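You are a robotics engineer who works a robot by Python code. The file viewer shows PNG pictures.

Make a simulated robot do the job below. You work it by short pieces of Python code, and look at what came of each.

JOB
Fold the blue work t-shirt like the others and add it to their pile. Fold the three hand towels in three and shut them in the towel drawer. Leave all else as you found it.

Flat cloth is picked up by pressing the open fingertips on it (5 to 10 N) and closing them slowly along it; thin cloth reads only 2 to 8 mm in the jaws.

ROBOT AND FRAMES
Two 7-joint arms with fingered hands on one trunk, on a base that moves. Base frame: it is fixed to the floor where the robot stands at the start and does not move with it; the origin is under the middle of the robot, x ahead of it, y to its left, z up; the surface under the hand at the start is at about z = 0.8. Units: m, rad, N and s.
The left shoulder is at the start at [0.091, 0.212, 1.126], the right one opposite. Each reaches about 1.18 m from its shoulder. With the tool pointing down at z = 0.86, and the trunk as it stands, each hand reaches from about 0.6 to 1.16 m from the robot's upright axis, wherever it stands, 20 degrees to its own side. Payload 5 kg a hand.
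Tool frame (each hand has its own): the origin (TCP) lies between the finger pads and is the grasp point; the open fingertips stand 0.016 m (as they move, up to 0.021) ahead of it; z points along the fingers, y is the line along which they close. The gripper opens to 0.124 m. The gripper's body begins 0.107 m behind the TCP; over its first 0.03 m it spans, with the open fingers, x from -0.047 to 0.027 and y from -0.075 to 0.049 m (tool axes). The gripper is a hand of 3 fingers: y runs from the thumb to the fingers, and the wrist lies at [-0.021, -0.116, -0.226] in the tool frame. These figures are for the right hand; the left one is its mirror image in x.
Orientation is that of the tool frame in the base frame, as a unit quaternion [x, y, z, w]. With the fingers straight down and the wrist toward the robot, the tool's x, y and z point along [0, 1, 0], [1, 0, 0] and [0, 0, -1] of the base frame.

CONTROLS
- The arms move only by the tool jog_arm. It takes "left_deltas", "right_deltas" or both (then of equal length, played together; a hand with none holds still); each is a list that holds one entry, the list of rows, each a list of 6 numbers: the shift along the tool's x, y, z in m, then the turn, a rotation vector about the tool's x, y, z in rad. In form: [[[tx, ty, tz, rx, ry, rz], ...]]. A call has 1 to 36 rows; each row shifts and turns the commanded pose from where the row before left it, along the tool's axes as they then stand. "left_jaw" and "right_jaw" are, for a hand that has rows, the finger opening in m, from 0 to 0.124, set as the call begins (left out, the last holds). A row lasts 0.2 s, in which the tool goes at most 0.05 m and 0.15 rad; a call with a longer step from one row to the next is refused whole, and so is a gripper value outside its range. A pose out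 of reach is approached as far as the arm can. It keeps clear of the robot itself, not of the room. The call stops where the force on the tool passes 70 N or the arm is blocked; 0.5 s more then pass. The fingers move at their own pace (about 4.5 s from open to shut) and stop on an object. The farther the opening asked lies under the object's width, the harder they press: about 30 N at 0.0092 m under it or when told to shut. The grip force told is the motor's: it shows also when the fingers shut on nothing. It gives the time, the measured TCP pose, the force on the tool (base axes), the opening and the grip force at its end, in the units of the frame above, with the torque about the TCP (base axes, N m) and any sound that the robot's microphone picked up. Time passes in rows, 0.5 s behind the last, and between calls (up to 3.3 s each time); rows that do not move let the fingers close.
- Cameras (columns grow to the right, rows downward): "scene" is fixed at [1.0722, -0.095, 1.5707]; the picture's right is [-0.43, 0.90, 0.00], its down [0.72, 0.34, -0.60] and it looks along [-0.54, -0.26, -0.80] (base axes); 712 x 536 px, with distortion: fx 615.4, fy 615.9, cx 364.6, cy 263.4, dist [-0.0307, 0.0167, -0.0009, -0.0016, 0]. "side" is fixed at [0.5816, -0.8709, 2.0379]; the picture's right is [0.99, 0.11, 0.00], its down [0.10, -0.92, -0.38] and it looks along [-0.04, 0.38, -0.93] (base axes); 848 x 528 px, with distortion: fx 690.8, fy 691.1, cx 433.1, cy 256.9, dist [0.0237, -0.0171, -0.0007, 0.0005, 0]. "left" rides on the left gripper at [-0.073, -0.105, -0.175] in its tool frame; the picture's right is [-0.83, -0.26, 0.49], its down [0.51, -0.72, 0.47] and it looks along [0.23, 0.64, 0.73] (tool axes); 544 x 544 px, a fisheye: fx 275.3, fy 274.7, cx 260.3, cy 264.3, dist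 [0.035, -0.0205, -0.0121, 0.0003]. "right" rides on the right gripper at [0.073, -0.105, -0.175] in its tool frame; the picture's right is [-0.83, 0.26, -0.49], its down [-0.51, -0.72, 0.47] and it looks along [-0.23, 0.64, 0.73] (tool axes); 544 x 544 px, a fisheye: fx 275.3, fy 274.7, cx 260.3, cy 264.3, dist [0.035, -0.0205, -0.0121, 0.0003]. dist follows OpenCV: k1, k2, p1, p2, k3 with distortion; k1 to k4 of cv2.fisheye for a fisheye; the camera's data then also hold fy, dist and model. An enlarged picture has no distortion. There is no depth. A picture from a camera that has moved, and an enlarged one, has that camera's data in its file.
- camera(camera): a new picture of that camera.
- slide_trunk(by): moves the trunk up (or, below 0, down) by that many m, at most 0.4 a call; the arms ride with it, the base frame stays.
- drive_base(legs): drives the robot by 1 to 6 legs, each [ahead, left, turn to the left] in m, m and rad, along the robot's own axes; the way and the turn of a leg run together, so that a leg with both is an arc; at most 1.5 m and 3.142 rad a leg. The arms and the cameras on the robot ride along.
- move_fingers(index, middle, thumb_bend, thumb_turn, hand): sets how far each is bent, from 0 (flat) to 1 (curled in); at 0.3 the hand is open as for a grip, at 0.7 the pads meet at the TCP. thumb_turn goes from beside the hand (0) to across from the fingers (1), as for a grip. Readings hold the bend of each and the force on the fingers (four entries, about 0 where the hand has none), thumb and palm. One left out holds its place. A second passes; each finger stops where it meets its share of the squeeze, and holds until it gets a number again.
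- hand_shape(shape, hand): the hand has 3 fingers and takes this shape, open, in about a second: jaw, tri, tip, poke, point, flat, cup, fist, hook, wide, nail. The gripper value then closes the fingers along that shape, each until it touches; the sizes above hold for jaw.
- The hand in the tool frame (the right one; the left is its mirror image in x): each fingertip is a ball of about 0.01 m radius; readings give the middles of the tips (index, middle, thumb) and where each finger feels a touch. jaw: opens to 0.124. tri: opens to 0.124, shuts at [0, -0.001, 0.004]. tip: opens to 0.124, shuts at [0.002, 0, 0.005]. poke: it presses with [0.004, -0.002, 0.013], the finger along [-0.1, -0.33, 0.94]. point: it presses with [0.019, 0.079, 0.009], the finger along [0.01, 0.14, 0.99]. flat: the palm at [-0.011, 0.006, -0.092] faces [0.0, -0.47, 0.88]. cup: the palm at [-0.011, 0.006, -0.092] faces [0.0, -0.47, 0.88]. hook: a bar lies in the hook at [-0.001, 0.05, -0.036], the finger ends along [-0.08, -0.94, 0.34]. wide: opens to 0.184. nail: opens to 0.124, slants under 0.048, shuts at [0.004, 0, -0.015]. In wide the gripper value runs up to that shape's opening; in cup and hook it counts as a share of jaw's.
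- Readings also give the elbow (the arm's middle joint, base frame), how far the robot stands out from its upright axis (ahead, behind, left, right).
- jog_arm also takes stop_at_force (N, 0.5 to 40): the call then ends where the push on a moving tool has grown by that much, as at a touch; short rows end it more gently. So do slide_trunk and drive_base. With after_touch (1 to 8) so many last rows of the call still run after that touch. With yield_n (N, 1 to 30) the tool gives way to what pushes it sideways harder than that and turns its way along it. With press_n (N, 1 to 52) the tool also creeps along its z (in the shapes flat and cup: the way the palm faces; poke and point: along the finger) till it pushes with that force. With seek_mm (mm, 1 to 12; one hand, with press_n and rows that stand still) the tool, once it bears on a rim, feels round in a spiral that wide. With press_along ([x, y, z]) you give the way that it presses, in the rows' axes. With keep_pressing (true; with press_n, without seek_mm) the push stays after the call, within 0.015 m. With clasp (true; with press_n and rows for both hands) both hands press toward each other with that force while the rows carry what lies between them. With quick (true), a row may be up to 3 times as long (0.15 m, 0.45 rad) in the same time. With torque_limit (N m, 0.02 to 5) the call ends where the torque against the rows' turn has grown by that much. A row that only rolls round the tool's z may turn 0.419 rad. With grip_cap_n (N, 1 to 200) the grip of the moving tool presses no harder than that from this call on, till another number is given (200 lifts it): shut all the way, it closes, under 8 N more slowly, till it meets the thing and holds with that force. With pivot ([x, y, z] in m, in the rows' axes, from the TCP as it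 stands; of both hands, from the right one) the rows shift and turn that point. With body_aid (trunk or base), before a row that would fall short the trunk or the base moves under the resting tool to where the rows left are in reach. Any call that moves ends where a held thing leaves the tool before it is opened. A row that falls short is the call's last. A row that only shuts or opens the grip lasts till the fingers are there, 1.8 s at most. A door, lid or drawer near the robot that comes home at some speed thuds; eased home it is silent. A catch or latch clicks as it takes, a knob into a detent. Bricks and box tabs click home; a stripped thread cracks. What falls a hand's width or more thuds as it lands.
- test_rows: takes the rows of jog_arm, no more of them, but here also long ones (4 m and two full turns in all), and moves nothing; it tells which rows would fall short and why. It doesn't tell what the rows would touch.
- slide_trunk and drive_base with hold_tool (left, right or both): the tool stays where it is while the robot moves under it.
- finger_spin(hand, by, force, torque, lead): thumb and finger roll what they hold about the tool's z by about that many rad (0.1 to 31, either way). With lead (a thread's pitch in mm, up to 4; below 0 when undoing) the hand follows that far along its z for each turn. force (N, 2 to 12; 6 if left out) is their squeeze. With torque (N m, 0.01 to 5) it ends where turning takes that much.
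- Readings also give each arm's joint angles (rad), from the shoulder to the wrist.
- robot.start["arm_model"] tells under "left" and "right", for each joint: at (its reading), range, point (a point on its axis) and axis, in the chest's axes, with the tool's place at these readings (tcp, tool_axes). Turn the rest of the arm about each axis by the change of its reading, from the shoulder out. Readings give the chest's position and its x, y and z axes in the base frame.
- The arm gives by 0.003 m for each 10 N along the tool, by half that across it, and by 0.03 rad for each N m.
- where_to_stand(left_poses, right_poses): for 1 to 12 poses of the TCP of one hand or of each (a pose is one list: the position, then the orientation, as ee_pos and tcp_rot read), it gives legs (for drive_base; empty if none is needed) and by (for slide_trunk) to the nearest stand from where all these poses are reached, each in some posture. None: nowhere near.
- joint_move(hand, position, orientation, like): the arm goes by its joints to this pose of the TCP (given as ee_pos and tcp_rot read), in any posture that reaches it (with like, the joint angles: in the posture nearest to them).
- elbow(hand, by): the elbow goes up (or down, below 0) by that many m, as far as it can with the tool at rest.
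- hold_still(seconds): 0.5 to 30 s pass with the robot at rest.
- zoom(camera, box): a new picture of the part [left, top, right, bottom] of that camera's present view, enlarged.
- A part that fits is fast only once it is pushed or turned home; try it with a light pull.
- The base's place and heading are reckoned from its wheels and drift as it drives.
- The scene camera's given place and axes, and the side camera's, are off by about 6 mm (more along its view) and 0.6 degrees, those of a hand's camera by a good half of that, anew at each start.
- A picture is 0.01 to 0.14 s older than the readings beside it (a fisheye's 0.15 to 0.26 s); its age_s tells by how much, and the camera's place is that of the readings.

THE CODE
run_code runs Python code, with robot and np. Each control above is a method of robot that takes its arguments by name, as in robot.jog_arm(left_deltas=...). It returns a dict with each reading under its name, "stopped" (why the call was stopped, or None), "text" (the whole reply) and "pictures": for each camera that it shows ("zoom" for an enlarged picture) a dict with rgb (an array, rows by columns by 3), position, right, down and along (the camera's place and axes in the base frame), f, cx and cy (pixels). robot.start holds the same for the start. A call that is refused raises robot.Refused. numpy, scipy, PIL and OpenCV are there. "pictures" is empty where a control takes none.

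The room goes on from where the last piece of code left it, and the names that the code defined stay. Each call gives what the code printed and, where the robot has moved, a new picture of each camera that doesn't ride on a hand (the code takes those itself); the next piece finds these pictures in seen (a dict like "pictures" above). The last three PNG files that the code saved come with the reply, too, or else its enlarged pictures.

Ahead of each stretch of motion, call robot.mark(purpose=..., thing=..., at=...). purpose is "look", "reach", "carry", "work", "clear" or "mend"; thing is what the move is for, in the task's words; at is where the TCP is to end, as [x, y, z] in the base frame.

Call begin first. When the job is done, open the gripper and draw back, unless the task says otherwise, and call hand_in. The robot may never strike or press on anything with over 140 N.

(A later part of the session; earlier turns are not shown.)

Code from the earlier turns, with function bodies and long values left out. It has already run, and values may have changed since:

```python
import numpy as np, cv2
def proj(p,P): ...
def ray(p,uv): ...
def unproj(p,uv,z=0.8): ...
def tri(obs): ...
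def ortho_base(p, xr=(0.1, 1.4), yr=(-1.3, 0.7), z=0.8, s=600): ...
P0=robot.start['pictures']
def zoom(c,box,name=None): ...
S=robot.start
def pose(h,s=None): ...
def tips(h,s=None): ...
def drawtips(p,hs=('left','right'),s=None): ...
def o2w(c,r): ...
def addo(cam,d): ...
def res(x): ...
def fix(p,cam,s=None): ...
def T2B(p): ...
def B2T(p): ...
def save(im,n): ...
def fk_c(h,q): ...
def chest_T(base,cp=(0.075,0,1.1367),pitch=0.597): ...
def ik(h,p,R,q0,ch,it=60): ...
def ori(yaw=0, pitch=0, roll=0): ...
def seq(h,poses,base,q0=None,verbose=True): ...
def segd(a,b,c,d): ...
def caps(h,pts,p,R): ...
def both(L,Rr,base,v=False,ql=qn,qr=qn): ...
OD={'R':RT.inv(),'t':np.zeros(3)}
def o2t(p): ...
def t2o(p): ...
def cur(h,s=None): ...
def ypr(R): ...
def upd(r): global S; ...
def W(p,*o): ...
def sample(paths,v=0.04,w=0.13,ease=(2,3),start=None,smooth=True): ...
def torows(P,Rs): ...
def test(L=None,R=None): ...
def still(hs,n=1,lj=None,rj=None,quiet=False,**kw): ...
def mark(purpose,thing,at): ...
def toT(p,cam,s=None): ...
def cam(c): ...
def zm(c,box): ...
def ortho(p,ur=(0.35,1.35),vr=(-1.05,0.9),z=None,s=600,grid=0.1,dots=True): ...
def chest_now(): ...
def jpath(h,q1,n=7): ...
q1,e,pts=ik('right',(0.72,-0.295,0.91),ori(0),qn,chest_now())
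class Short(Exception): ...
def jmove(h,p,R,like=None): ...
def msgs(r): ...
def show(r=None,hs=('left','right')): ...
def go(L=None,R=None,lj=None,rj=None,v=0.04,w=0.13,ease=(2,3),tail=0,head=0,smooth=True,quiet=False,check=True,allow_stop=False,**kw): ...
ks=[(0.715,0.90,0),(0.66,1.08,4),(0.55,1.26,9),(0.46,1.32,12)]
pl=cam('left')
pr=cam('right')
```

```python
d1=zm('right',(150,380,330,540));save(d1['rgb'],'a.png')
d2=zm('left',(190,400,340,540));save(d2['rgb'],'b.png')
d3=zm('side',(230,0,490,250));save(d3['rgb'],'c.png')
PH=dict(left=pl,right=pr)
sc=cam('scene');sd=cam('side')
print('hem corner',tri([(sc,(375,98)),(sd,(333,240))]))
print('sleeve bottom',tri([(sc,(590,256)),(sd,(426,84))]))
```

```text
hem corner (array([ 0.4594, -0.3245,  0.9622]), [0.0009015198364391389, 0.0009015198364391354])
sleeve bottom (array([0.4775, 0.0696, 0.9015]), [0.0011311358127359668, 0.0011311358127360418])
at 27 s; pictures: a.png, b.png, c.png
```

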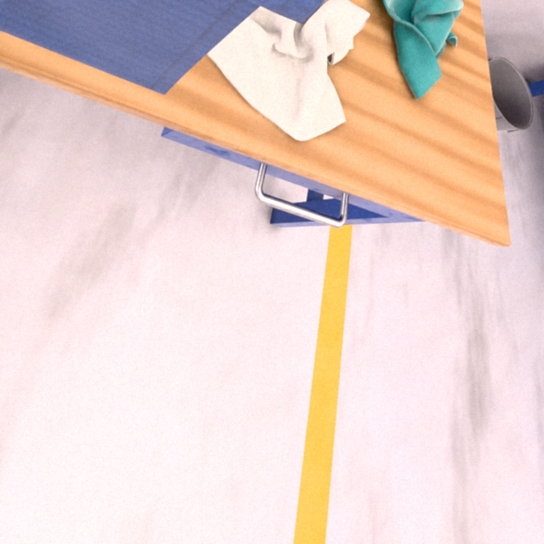

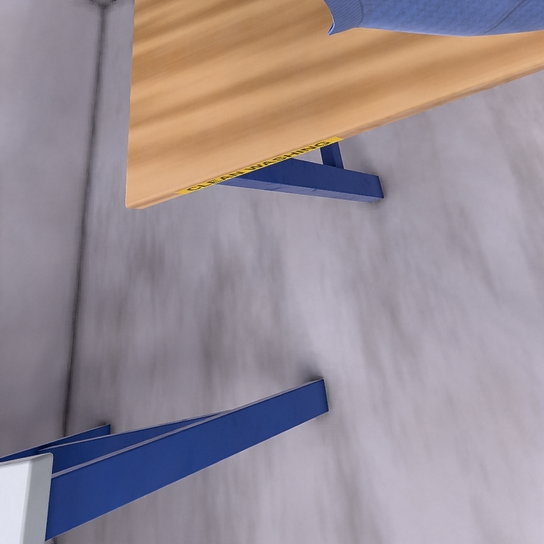

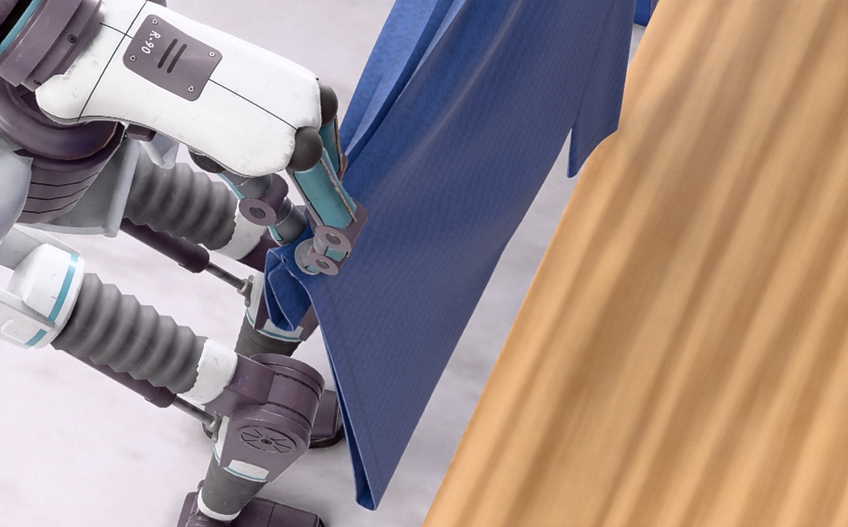

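```python
mark('work','blue work t-shirt',(1.0,0.29,0.83))
ks=[(0.56,1.26,10,-0.012),(0.77,1.05,4,-0.02),(0.95,0.87,-5,-0.02),(1.0,0.832,-8,-0.02)]
r=go([W((u,0.309+d,z),0,p) for u,z,p,d in ks],[W((u,-0.297+d,z),0,p) for u,z,p,d in ks],v=0.028,ease=(3,5))
def looks(box=None,ur=(0.4,1.3),vr=(-0.55,0.65),s=800):
    global pl,pr,sd,sc
    pl=cam('left');pr=cam('right');sd=cam('side');sc=cam('scene')
    save(np.hstack([pl['rgb'],pr['rgb']]),'a.png');save(ortho(sd,ur,vr,s=s),'b.png')
looks()
```

```text
rows 31
stopped: None | t 34.0 | []
  left [1.001 0.288 0.834] [-0.2 -7.8 -0. ] F [-0.3 -0.5  0.3] w 0.0 g 29.8 ff [0.0, 0.0, 0.1, 0.0, 0.0, 0.1] q [ 2.01  0.18 -1.28  0.73  1.13 -1.13  0.3 ]
  right [ 1.001 -0.313  0.832] [ 0.4 -7.8  0.1] F [-0.4  1.   0.1] w 0.0 g 30.9 ff [0.1, 0.1, 0.1, 0.0, 0.0, 0.1] q [-0.51  2.29  0.58  1.23  1.84 -0.65  0.52]
at 34 s; pictures: scene, side, a.png, b.png
```

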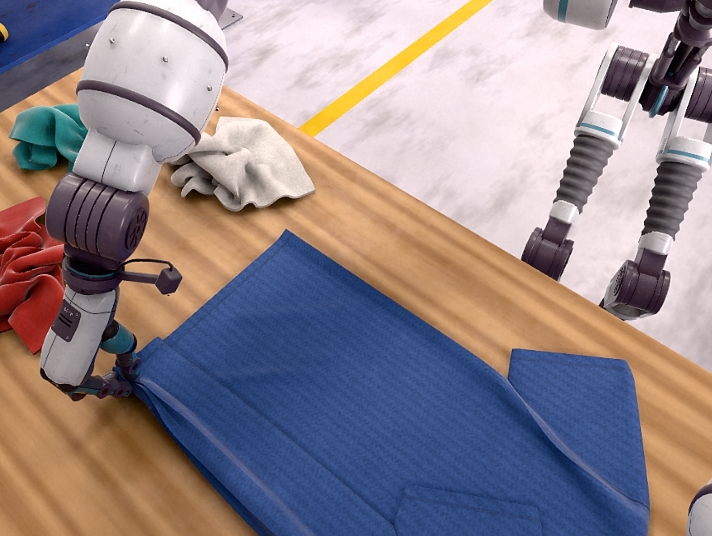

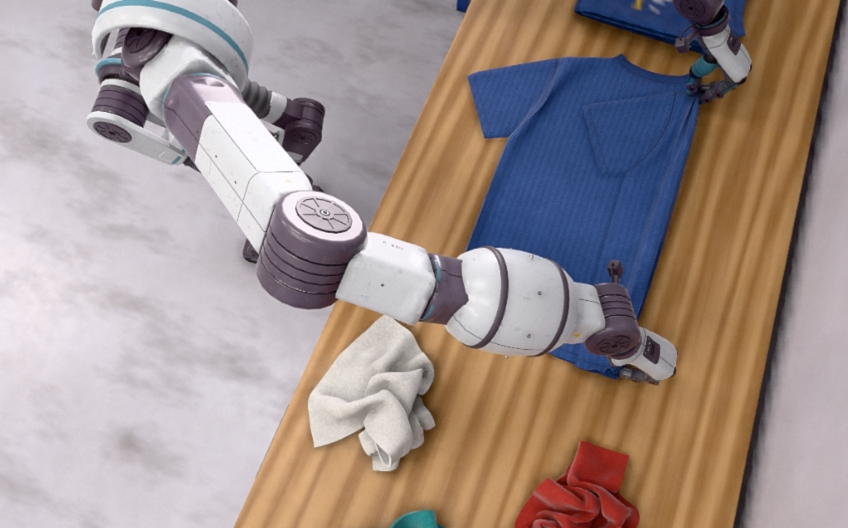

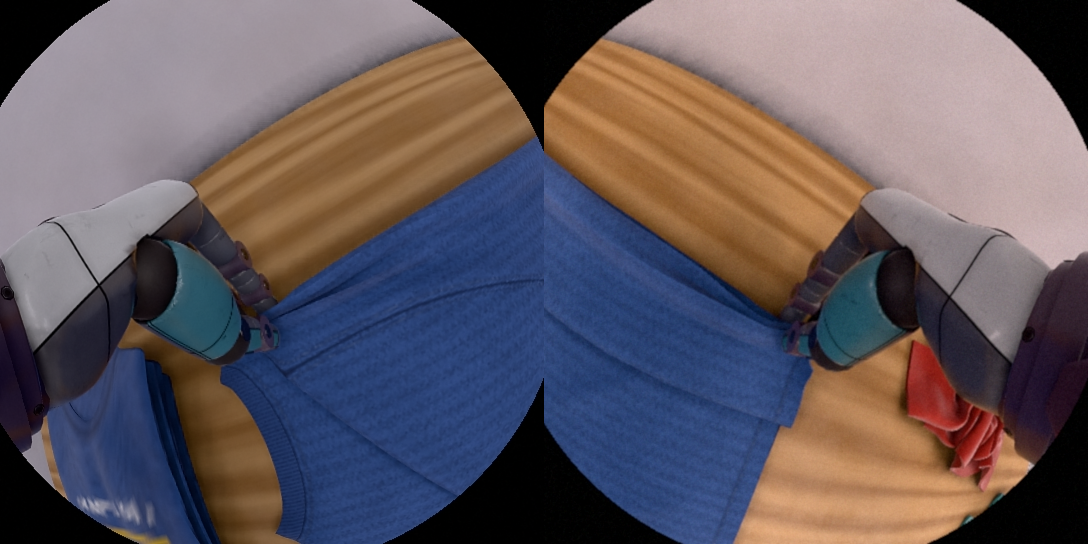

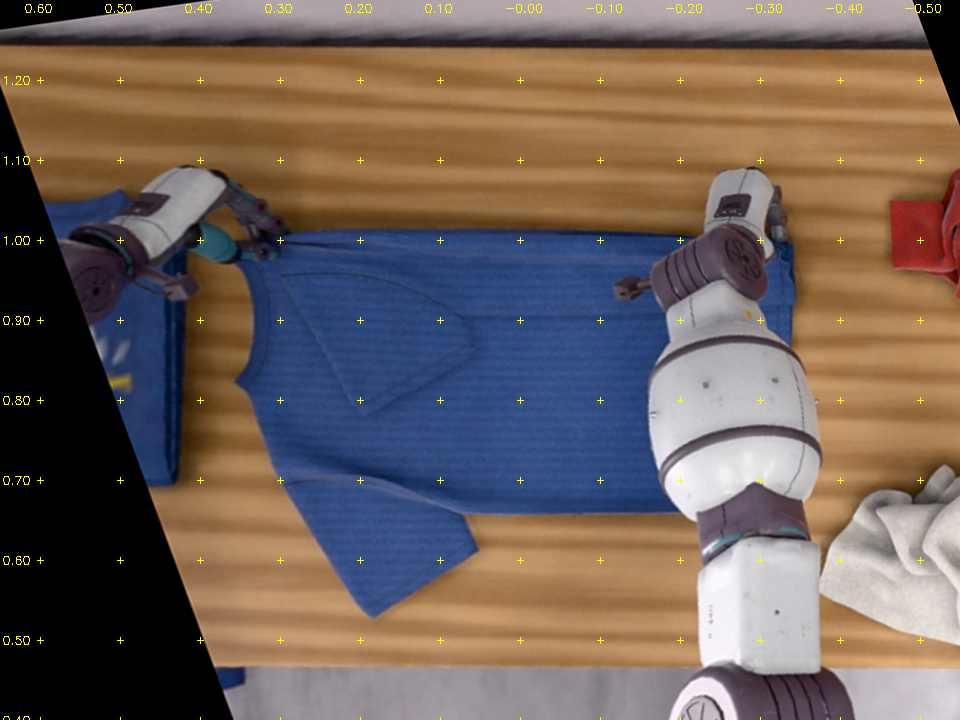

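```python
mark('clear','blue work t-shirt',(0.95,0.28,0.93))
r=still(('left','right'),1,lj=0.05,rj=0.05)
pL,RL=cur('left');pR,RR=cur('right')
r=go([W(pL+[0.006,0,0.04],0,-5),W((0.93,0.285,0.935),0),W((0.76,0.24,0.94),0)],[W(pR+[0.006,0,0.04],0,-5),W((0.93,-0.325,0.935),0),W((0.78,-0.325,0.94),0)],v=0.035)
looks()
```

```text
stopped: None | t 35.2 | []
  left [1.001 0.288 0.833] [-0.2 -7.8 -0. ] F [-0.1  0.2  0.2] w 0.0505 g 0.1 ff [0.1, 0.0, 0.0, 0.0, 0.0, 0.1] q [ 2.01  0.18 -1.29  0.73  1.13 -1.13  0.3 ]
  right [ 1.001 -0.313  0.832] [ 0.4 -7.7  0.1] F [-0.   0.2  0.1] w 0.0486 g 0.0 ff [0.0, 0.0, 0.0, 0.1, 0.0, 0.1] q [-0.51  2.29  0.58  1.23  1.84 -0.65  0.52]
rows 12
stopped: None | t 38.1 | []
  left [0.76 0.24 0.94] [0.2 0.1 0.2] F [-0.   0.2  0.1] w 0.0505 g 0.0 ff [0.0, 0.0, 0.1, 0.0, 0.1, 0.1] q [ 2.    0.66 -1.28  1.86  0.98 -1.39  0.92]
  right [ 0.78  -0.324  0.941] [-0.2 -0.1 -0.1] F [-0.2  0.   0. ] w 0.0486 g 0.0 ff [0.1, 0.0, 0.1, 0.0, 0.0, 0.0] q [ 0.35  1.88  0.13  2.02  1.25 -0.9   0.98]
at 38 s; pictures: scene, side, a.png, b.png
```

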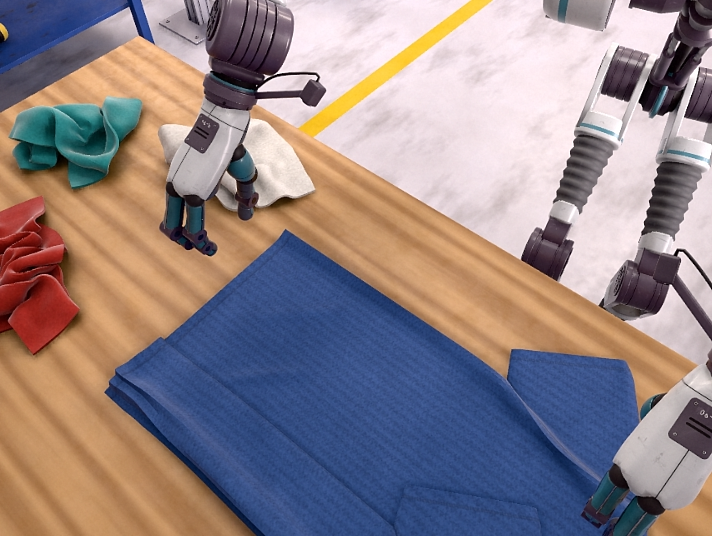

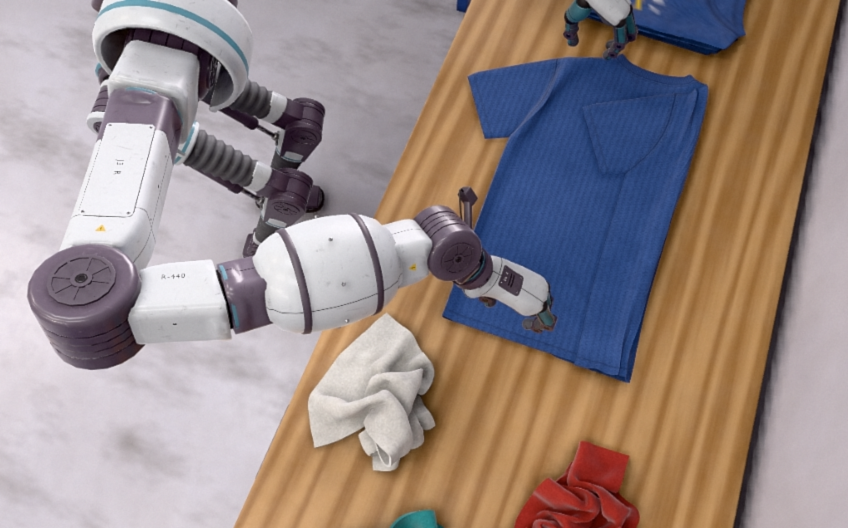

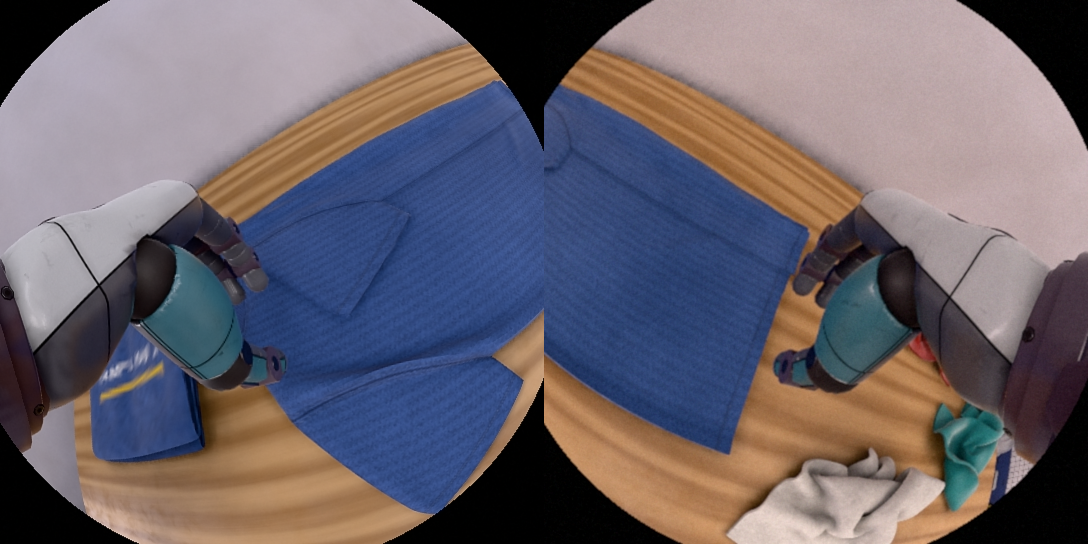

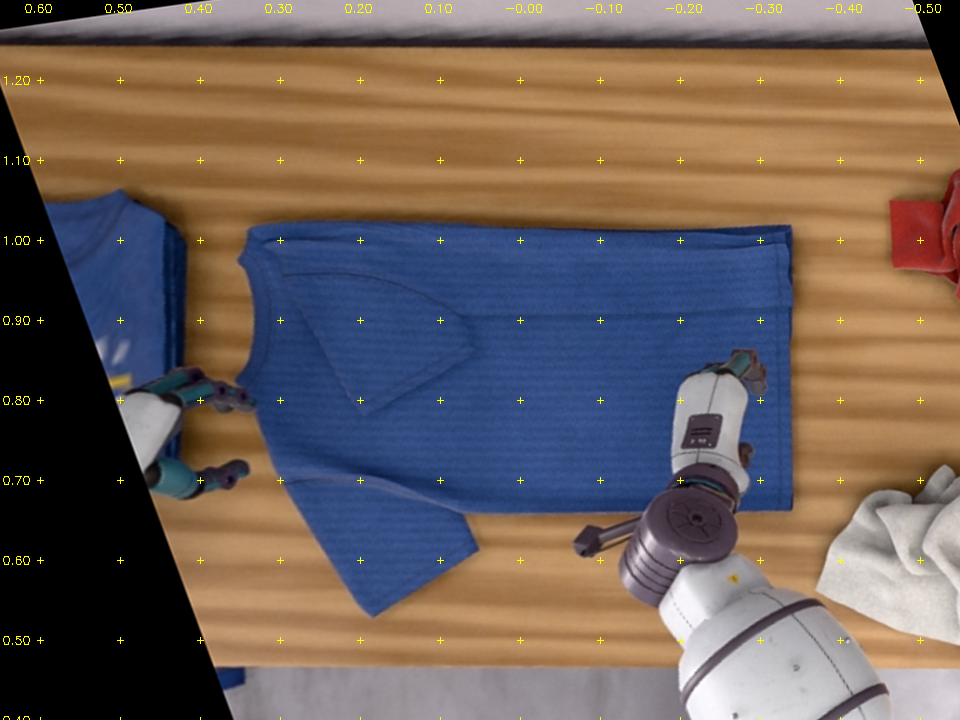

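```python
save(zm('scene',(80,310,260,450))['rgb'],'a.png')
save(zm('side',(570,40,730,190))['rgb'],'b.png')
save(zm('side',(450,30,630,160))['rgb'],'c.png')
```

```text
at 38 s; pictures: a.png, b.png, c.png
```

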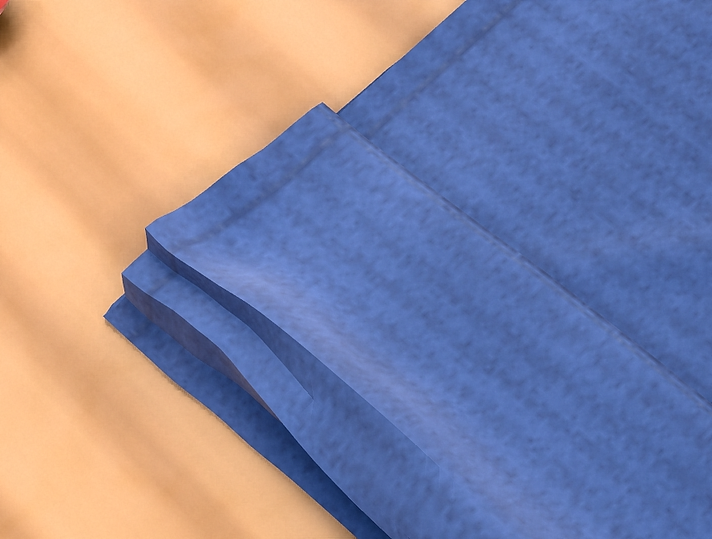

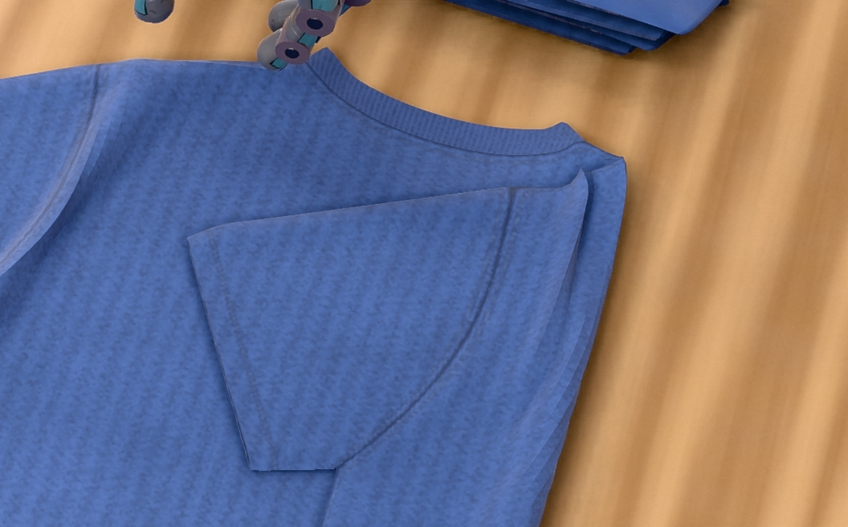

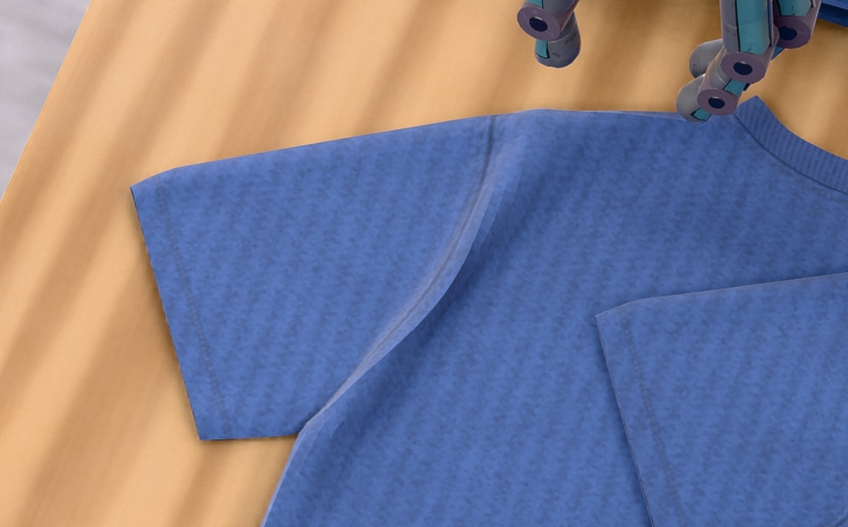

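```python
def press(hs,n=7,F=7,tries=3):
    for k in range(tries):
        r=still(hs,n,press_n=F,quiet=True)
        if min(S[h+'_force'][2] for h in hs)>0.55*F: break
    show(r,hs);return min(S[h+'_force'][2] for h in hs)>0.55*F
def shut(hs,n=9,F=7):
    return still(hs,n,lj=0.0 if 'left' in hs else None,rj=0.0 if 'right' in hs else None,press_n=F)
B=('left','right')
mark('reach','blue work t-shirt',(0.575,0.178,0.82))
r=go([W((0.61,0.188,0.885),0),W((0.575,0.178,0.826),0)],[W((0.705,-0.314,0.885),0),W((0.69,-0.312,0.826),0)],lj=0.042,rj=0.042,v=0.035)
if press(B):
    mark('work','blue work t-shirt',(0.575,0.178,0.82))
    shut(B)
looks()
```

```text
rows 10
stopped: None | t 40.5 | []
  left [0.575 0.178 0.827] [ 0.  -0.1 -0.1] F [0.2 0.1 0.3] w 0.0418 g 0.0 ff [0.1, 0.0, 0.0, 0.0, 0.1, 0.0] q [ 1.82  0.77 -1.39  2.33  0.73 -1.5   1.27]
  right [ 0.689 -0.312  0.827] [ 0.2 -0.4  0.3] F [-0.2  0.1  0.3] w 0.0424 g 0.0 ff [0.0, 0.0, 0.0, 0.0, 0.1, 0.0] q [ 0.69  1.74 -0.38  2.24  0.9  -0.9   1.2 ]
stopped: None | t 42.4 | []
  left [0.574 0.178 0.819] [ 0.   0.  -0.2] F [1.2 0.1 6.8] w 0.0408 g 0.1 ff [0.1, 0.0, 0.0, 0.0, 0.0, 0.0] q [ 1.8   0.77 -1.4   2.33  0.71 -1.49  1.26]
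  right [ 0.69  -0.311  0.82 ] [0.2 0.4 0.3] F [-0.4 -0.6  7.7] w 0.0413 g 0.1 ff [0.1, 0.1, 0.0, 0.0, 0.0, 0.0] q [ 0.68  1.72 -0.39  2.24  0.86 -0.9   1.21]
stopped: None | t 46.8 | []
  left [0.574 0.178 0.819] [ 0.  -0.1 -0.1] F [-1.3 -1.1  8.1] w 0.0 g 29.3 ff [0.0, 0.1, 0.0, 0.0, 0.0, 0.1] q [ 1.8   0.77 -1.4   2.33  0.71 -1.49  1.26]
  right [ 0.69  -0.312  0.82 ] [0.2 0.1 0.3] F [-0.  -0.2  6.9] w 0.0 g 30.0 ff [0.0, 0.1, 0.0, 0.1, 0.0, 0.1] q [ 0.68  1.72 -0.38  2.24  0.88 -0.9   1.2 ]
at 47 s; pictures: scene, side, a.png, b.png
```

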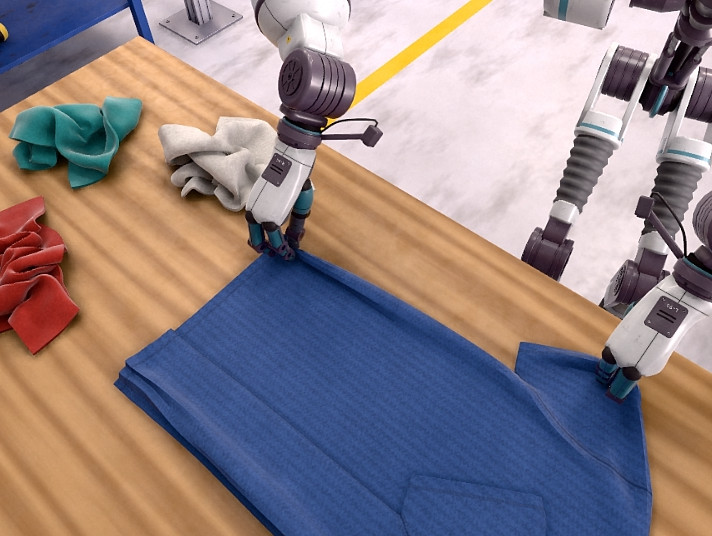

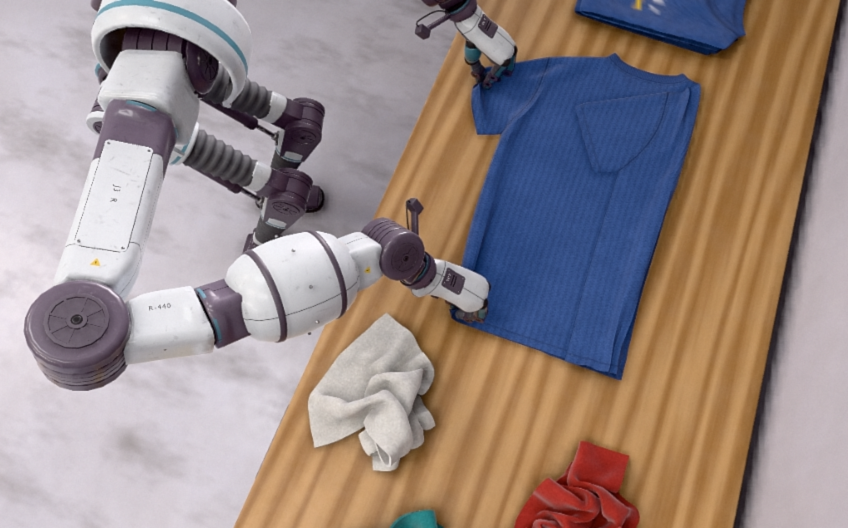

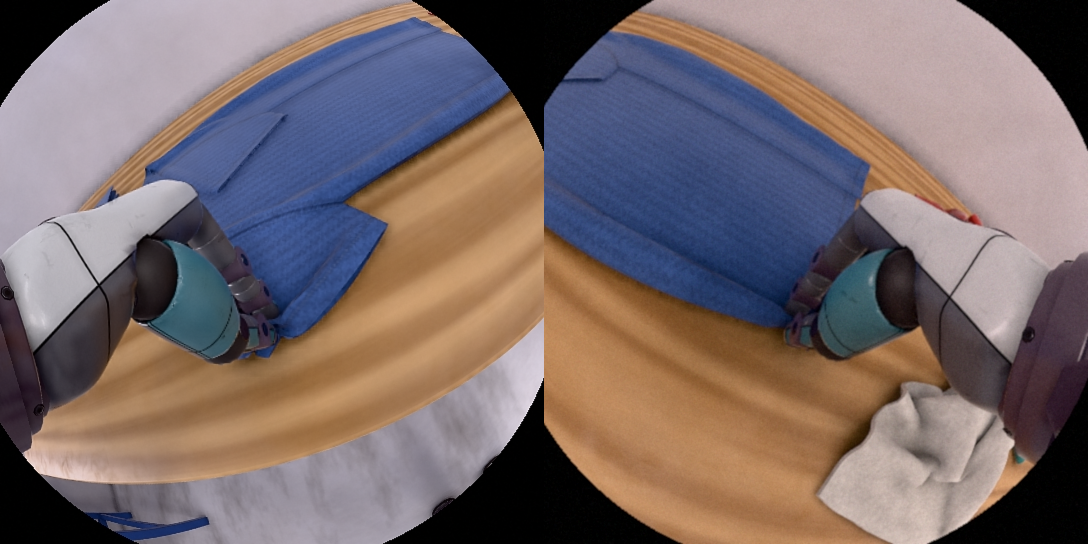

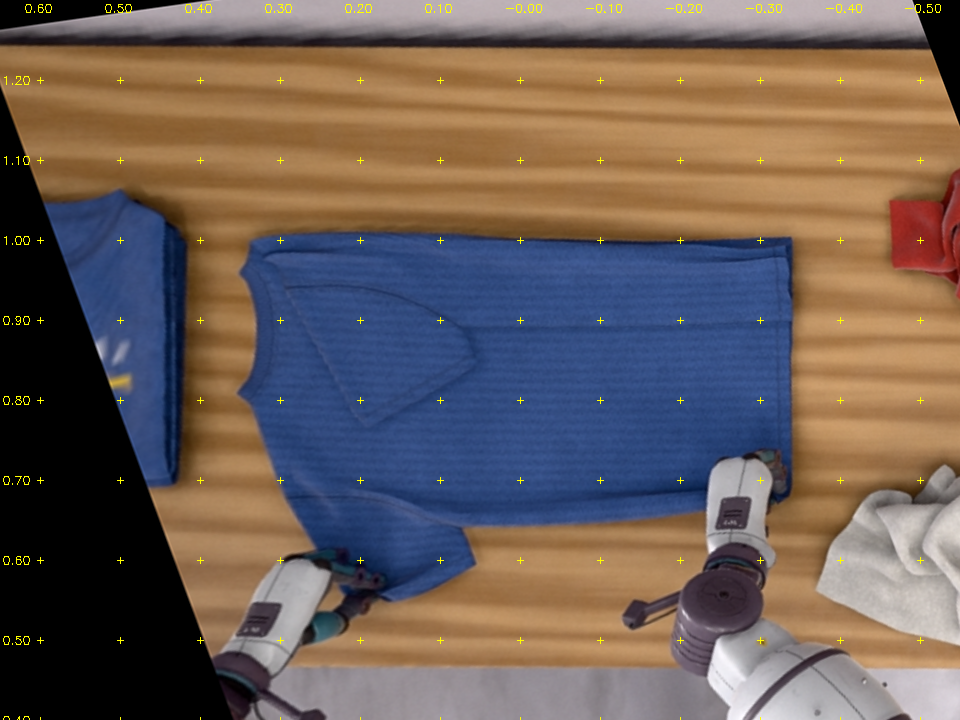

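```python
mark('work','blue work t-shirt',(0.913,0.178,0.838))
L=[W((0.588,0.178,0.872),0,0),W((0.630,0.178,0.927),0,0),W((0.745,0.178,0.968),0,-5),W((0.862,0.178,0.92),0,-12),W((0.914,0.178,0.84),0,-18)]
R_=[W((0.694,-0.313,0.838),0,0),W((0.707,-0.314,0.853),0,0),W((0.745,-0.315,0.867),0,-5),W((0.783,-0.315,0.852),0,-12),W((0.799,-0.314,0.833),0,-18)]
r=go(L,R_,v=0.024,ease=(3,4))
looks()
```

```text
rows 24
stopped: None | t 52.1 | []
  left [0.915 0.177 0.836] [ -0.2 -18.1   0.1] F [ 0.1 -0.2  0.4] w 0.0 g 29.9 ff [0.0, 0.0, 0.1, 0.0, 0.1, 0.1] q [ 2.    0.19 -1.31  1.01  1.14 -1.39  0.55]
  right [ 0.798 -0.315  0.829] [ -0.2 -17.8  -0.2] F [-0.2  0.4  0.3] w 0.0 g 30.3 ff [0.0, 0.0, 0.1, 0.1, 0.1, 0.0] q [ 1.18  1.1  -0.38  1.78  1.03 -1.61  0.59]
at 54 s; pictures: scene, side, a.png, b.png
```

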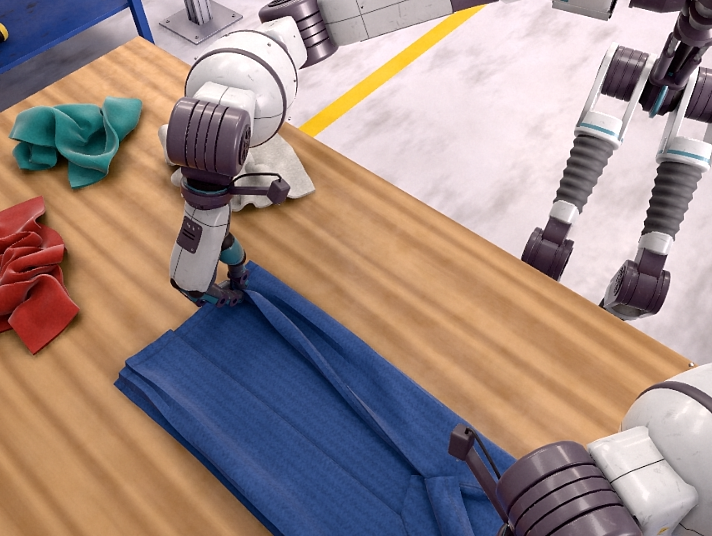

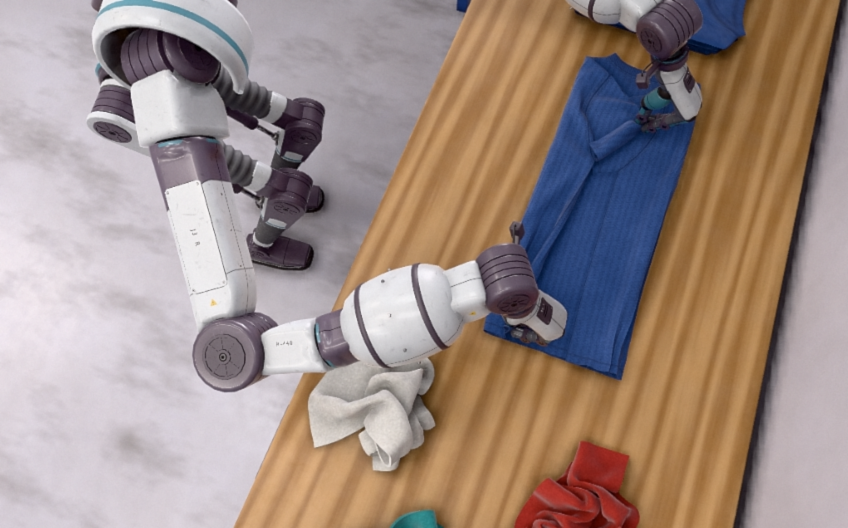

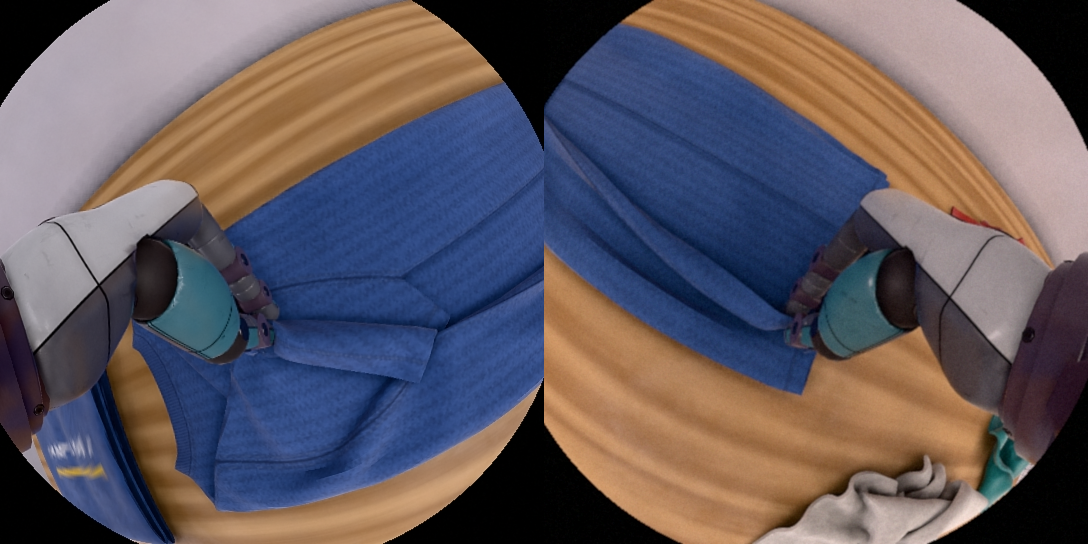

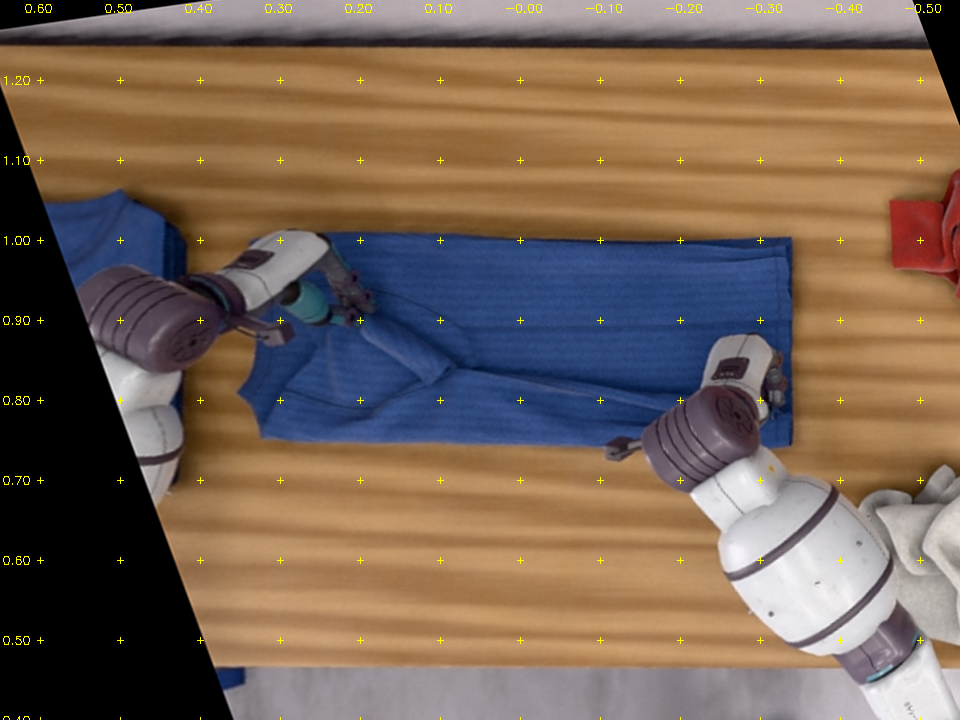

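```python
mark('clear','blue work t-shirt',(0.96,0.16,0.95))
pL,RL=cur('left');pR,RR=cur('right')
r=go([W(pL+[0.02,0,-0.003],0,-14)],[W(pR+[0.02,0,-0.001],0,-14)],lj=0.042,rj=0.042,v=0.004,ease=(0,0),head=1,quiet=True)
r=go([W(pL+[0.065,0,-0.003],0,-8),W((0.985,0.17,0.875),-5,0),W((0.96,0.10,0.95),-25,0)],[W(pR+[0.07,0,-0.001],0,-8),W((0.875,-0.315,0.87),5,0),W((0.83,-0.33,0.95),25,0)],v=[0.02,0.03,0.04])
looks()
S0=robot.start
q1T=toT(q1 if isinstance(q1,dict) else P0['left'],'left',S0)
print(ray(d2,(52,455)),d2['position'],unproj(d2,[(52,455),(328,412),(322,378)],0.0))
print(unproj(d2,[(52,455)],0.8),unproj(d2,[(52,455)],0.9))
```

```text
rows 10
stopped: None | t 59.7 | []
  left [0.96 0.1  0.95] [-25.   -0.   -0.1] F [ 0.3 -0.  -0.1] w 0.0435 g 0.1 ff [0.0, 0.0, 0.0, 0.1, 0.0, 0.0] q [ 2.06  0.16 -1.24  1.06  1.21 -1.16  0.18]
  right [ 0.83 -0.33  0.95] [25.   0.4  0. ] F [-0.3  0.1 -0.1] w 0.0416 g 0.0 ff [0.1, 0.0, 0.0, 0.0, 0.0, 0.0] q [ 1.18  1.22 -0.23  1.79  1.27 -1.34  0.12]
[[-0.0387  0.7274 -0.6852]] [0.326  0.2367 1.4605] [[0.2436 1.7872 0.    ]
 [0.2268 1.0249 0.    ]
 [0.2687 1.0265 0.    ]]
[[0.2887 0.9379 0.8   ]] [[0.2944 0.8318 0.9   ]]
at 60 s; pictures: scene, side, a.png, b.png
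```

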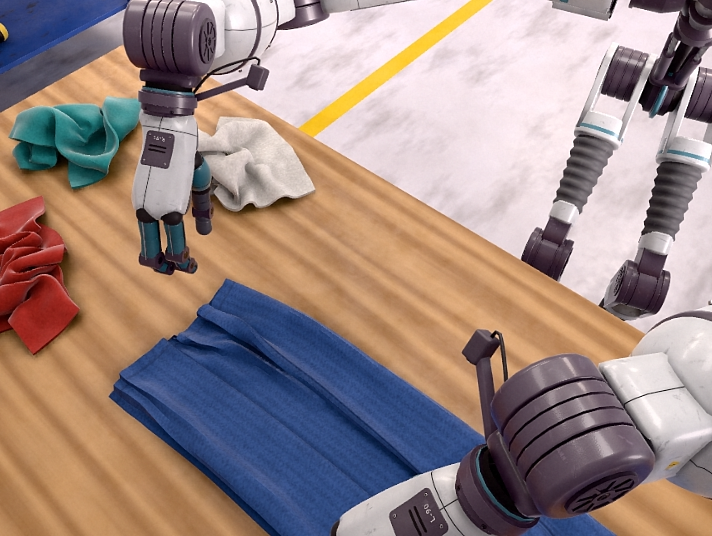

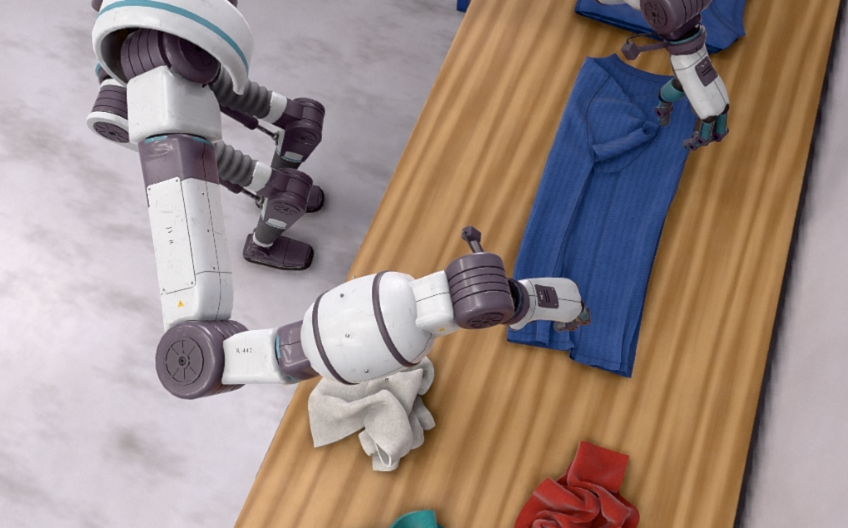

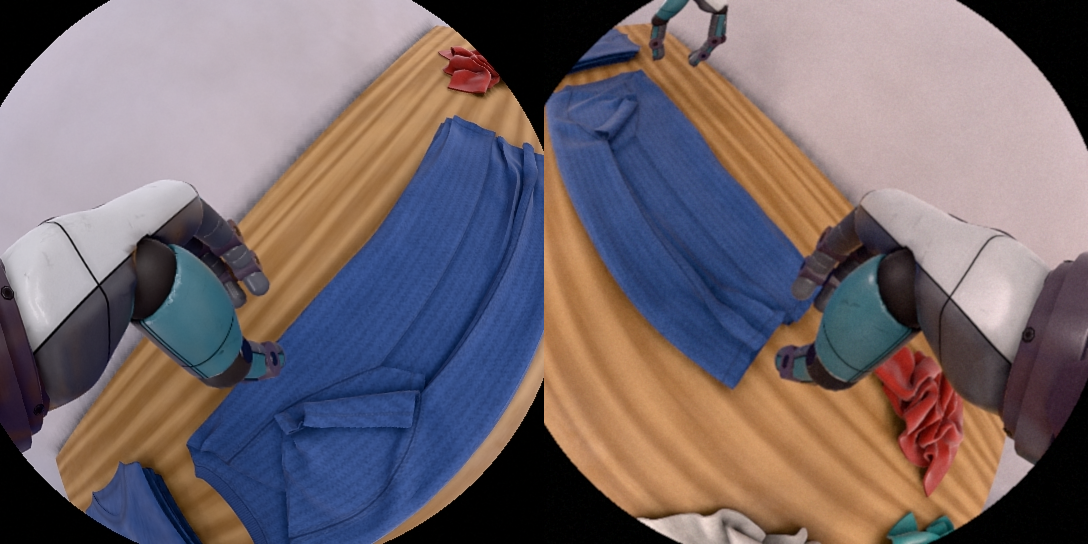

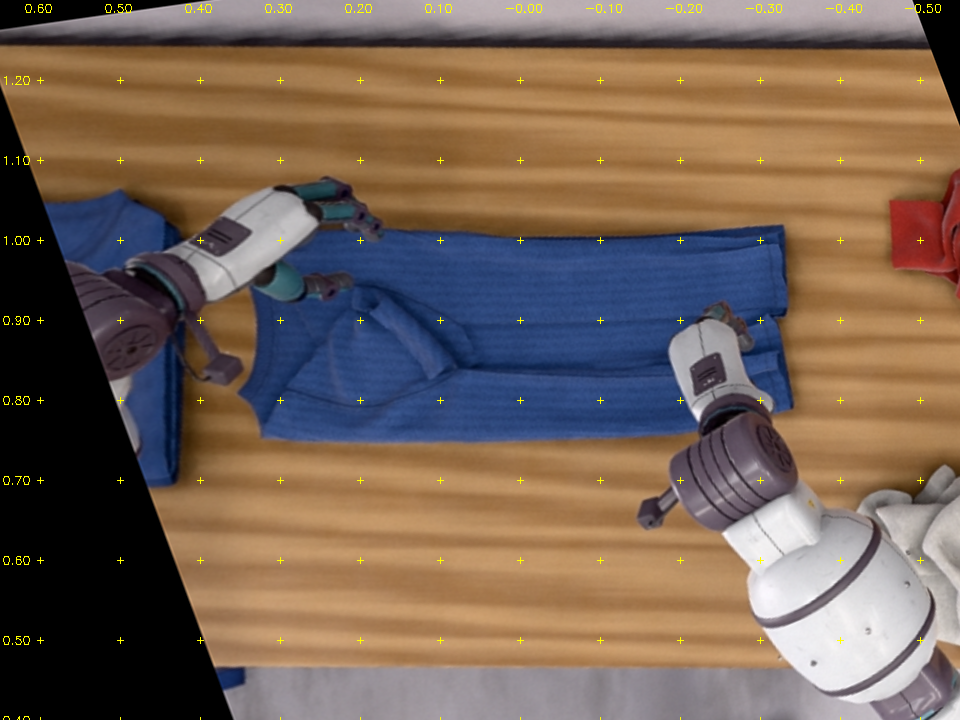

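```python
z=zm('scene',(90,260,330,440));save(z['rgb'],'a.png')
save(ortho(z,(0.72,1.06),(-0.40,-0.1),z=0.808,s=2000,grid=0.05),'b.png')
for base in[(0.10,0.0,-0.1),(0.12,0.05,-0.25),(0.12,0.12,-0.35),(0.13,0.2,-0.45)]:
    L=[((0.98,v,z),(-90,)) for v,z in[(-0.3,0.82),(0,1.1),(0.3,0.84)]]+[((0.965,0.285,0.82),(-60,)),((0.85,0.5,1.22),(-15,10)),((0.72,0.63,1.2),(30,10)),((1.0,0.63,0.87),(30,-5))]
    Rr=[((0.79,v,z),(90,)) for v,z in[(-0.3,0.82),(0,1.1),(0.3,0.84)]]+[((0.785,0.285,0.82),(-30,)),((0.72,0.37,1.22),(15,10)),((0.72,0.45,1.2),(60,10)),((1.0,0.45,0.87),(60,-5))]
    print(base,*both(L,Rr,base))
```

```text
(0.1, 0.0, -0.1) [0. 0. 0. 0. 0. 0. 0.] [0.    0.    0.    0.    0.    0.    0.348] [ 0.089  0.089  0.064 -0.028  0.038  0.036  0.04 ]
(0.12, 0.05, -0.25) [0. 0. 0. 0. 0. 0. 0.] [0.    0.    0.    0.    0.    0.    0.356] [ 0.089  0.089  0.087 -0.001  0.038  0.036  0.04 ]
(0.12, 0.12, -0.35) [0. 0. 0. 0. 0. 0. 0.] [0.   0.   0.   0.   0.   0.   0.33] [0.089 0.089 0.089 0.02  0.038 0.036 0.04 ]
(0.13, 0.2, -0.45) [0. 0. 0. 0. 0. 0. 0.] [0.    0.    0.    0.    0.    0.    0.248] [0.089 0.089 0.089 0.035 0.038 0.036 0.04 ]
at 60 s; pictures: a.png, b.png
```

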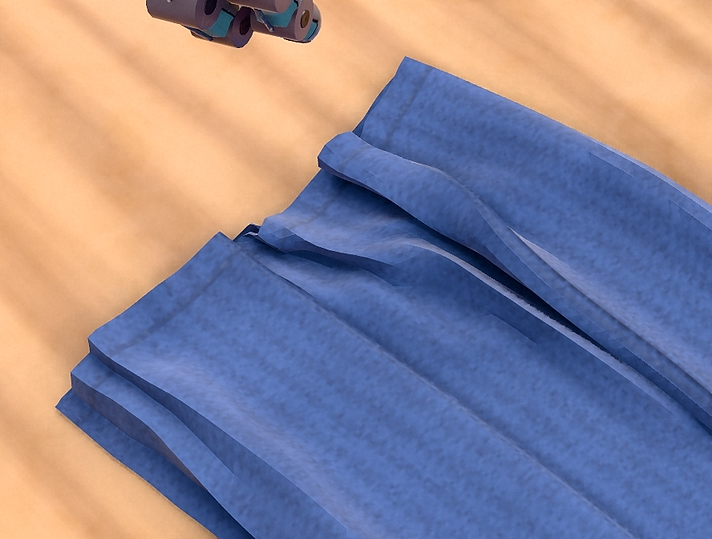

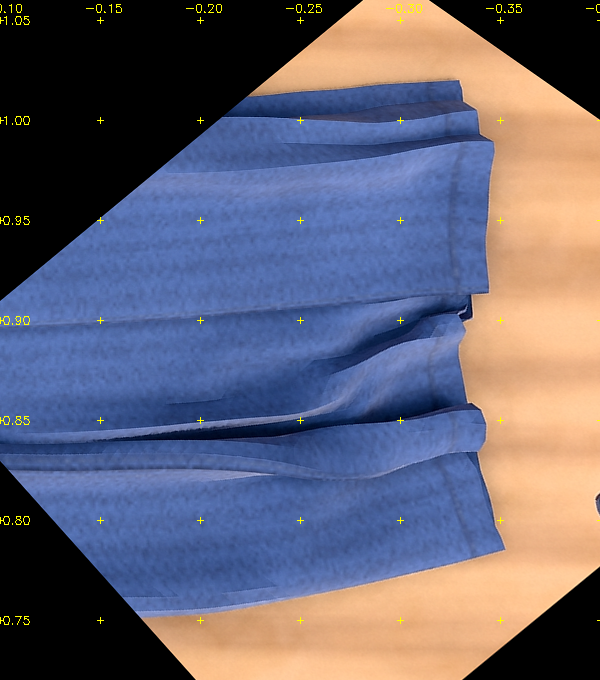

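```python
def base_now():
    x,y,th=S['robot x, y, heading'];p=o2t(np.array([x,y,0]));return np.array([p[0],p[1],th+OD['R'].as_rotvec()[2]])
def leg_to(b1,b0=None):
    b0=base_now() if b0 is None else np.array(b0,float);d=np.array(b1[:2])-b0[:2];c,s=np.cos(b0[2]),np.sin(b0[2]);d=np.array([c*d[0]+s*d[1],-s*d[0]+c*d[1]]);a=b1[2]-b0[2]
    V=np.eye(2) if abs(a)<1e-4 else np.array([[np.sin(a),-(1-np.cos(a))],[1-np.cos(a),np.sin(a)]])/a
    return [float(x) for x in np.r_[np.linalg.solve(V,d),a]]
def drive(b1,**kw):
    r=upd(robot.drive_base(legs=[leg_to(b1)],**kw));show(r);print('base',base_now());return r
def drawtips(p,hs=('left','right')):
    im=p['rgb'].copy()
    for h in hs:
        T=o2t(tips(h));uv=proj(p,T)
        for t,q in zip(T,uv):
            r=0.01*p['f']/((t-p['position'])@p['along'])
            if abs(q[0])<5000: cv2.circle(im,(int(q[0]),int(q[1])),max(1,int(abs(r))),(255,255,0),1)
    return im
def zat(c,P,half=0.08):
    p=toT(P0[c],c) if c in('side','scene') else cam(c);uv=proj(p,np.array(P,float));H,Wd=p['rgb'].shape[:2]
    r=half*p['f']/np.linalg.norm(np.array(P)-p['position']);rx=r*Wd/H
    x0=np.clip(uv[0]-rx,0,Wd-2*rx);y0=np.clip(uv[1]-r,0,H-2*r)
    return zm(c,(x0,y0,x0+2*rx,y0+2*r))
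mark('reach','blue work t-shirt',(1.01,-0.29,0.95))
drive((0.12,0.08,-0.25))
sd=cam('side');pl=cam('left');pr=cam('right')
A=ortho(pl,(0.65,1.3),(-0.7,-0.1),s=900,grid=0.05);Bq=ortho(sd,(0.65,1.3),(-0.7,-0.1),s=900,grid=0.05);Cq=ortho(pr,(0.65,1.3),(-0.7,-0.1),s=900,grid=0.05)
save(np.hstack([A,Bq,Cq]),'a.png')
za=zat('side',cur('left')[0]);save(drawtips(za),'b.png');zb=zat('scene',cur('right')[0]);save(drawtips(zb),'c.png')
```

```text
stopped: None | t 61.9 | []
  left [ 1.015 -0.282  0.95 ] [-52.9  -0.   -0.1] F [-0.   0.1  0.2] w 0.0435 g 0.2 ff [0.0, 0.0, 0.1, 0.0, 0.0, 0.0] q [ 2.06  0.16 -1.24  1.06  1.21 -1.16  0.18]
  right [ 0.698 -0.601  0.95 ] [-3.1  0.4  0.3] F [ 0.1  0.1 -0.1] w 0.0416 g 0.0 ff [0.1, 0.0, 0.0, 0.0, 0.1, 0.0] q [ 1.18  1.22 -0.23  1.79  1.27 -1.34  0.12]
base [ 0.1185  0.0819 -0.239 ]
at 62 s; pictures: scene, side, a.png, b.png, c.png
```

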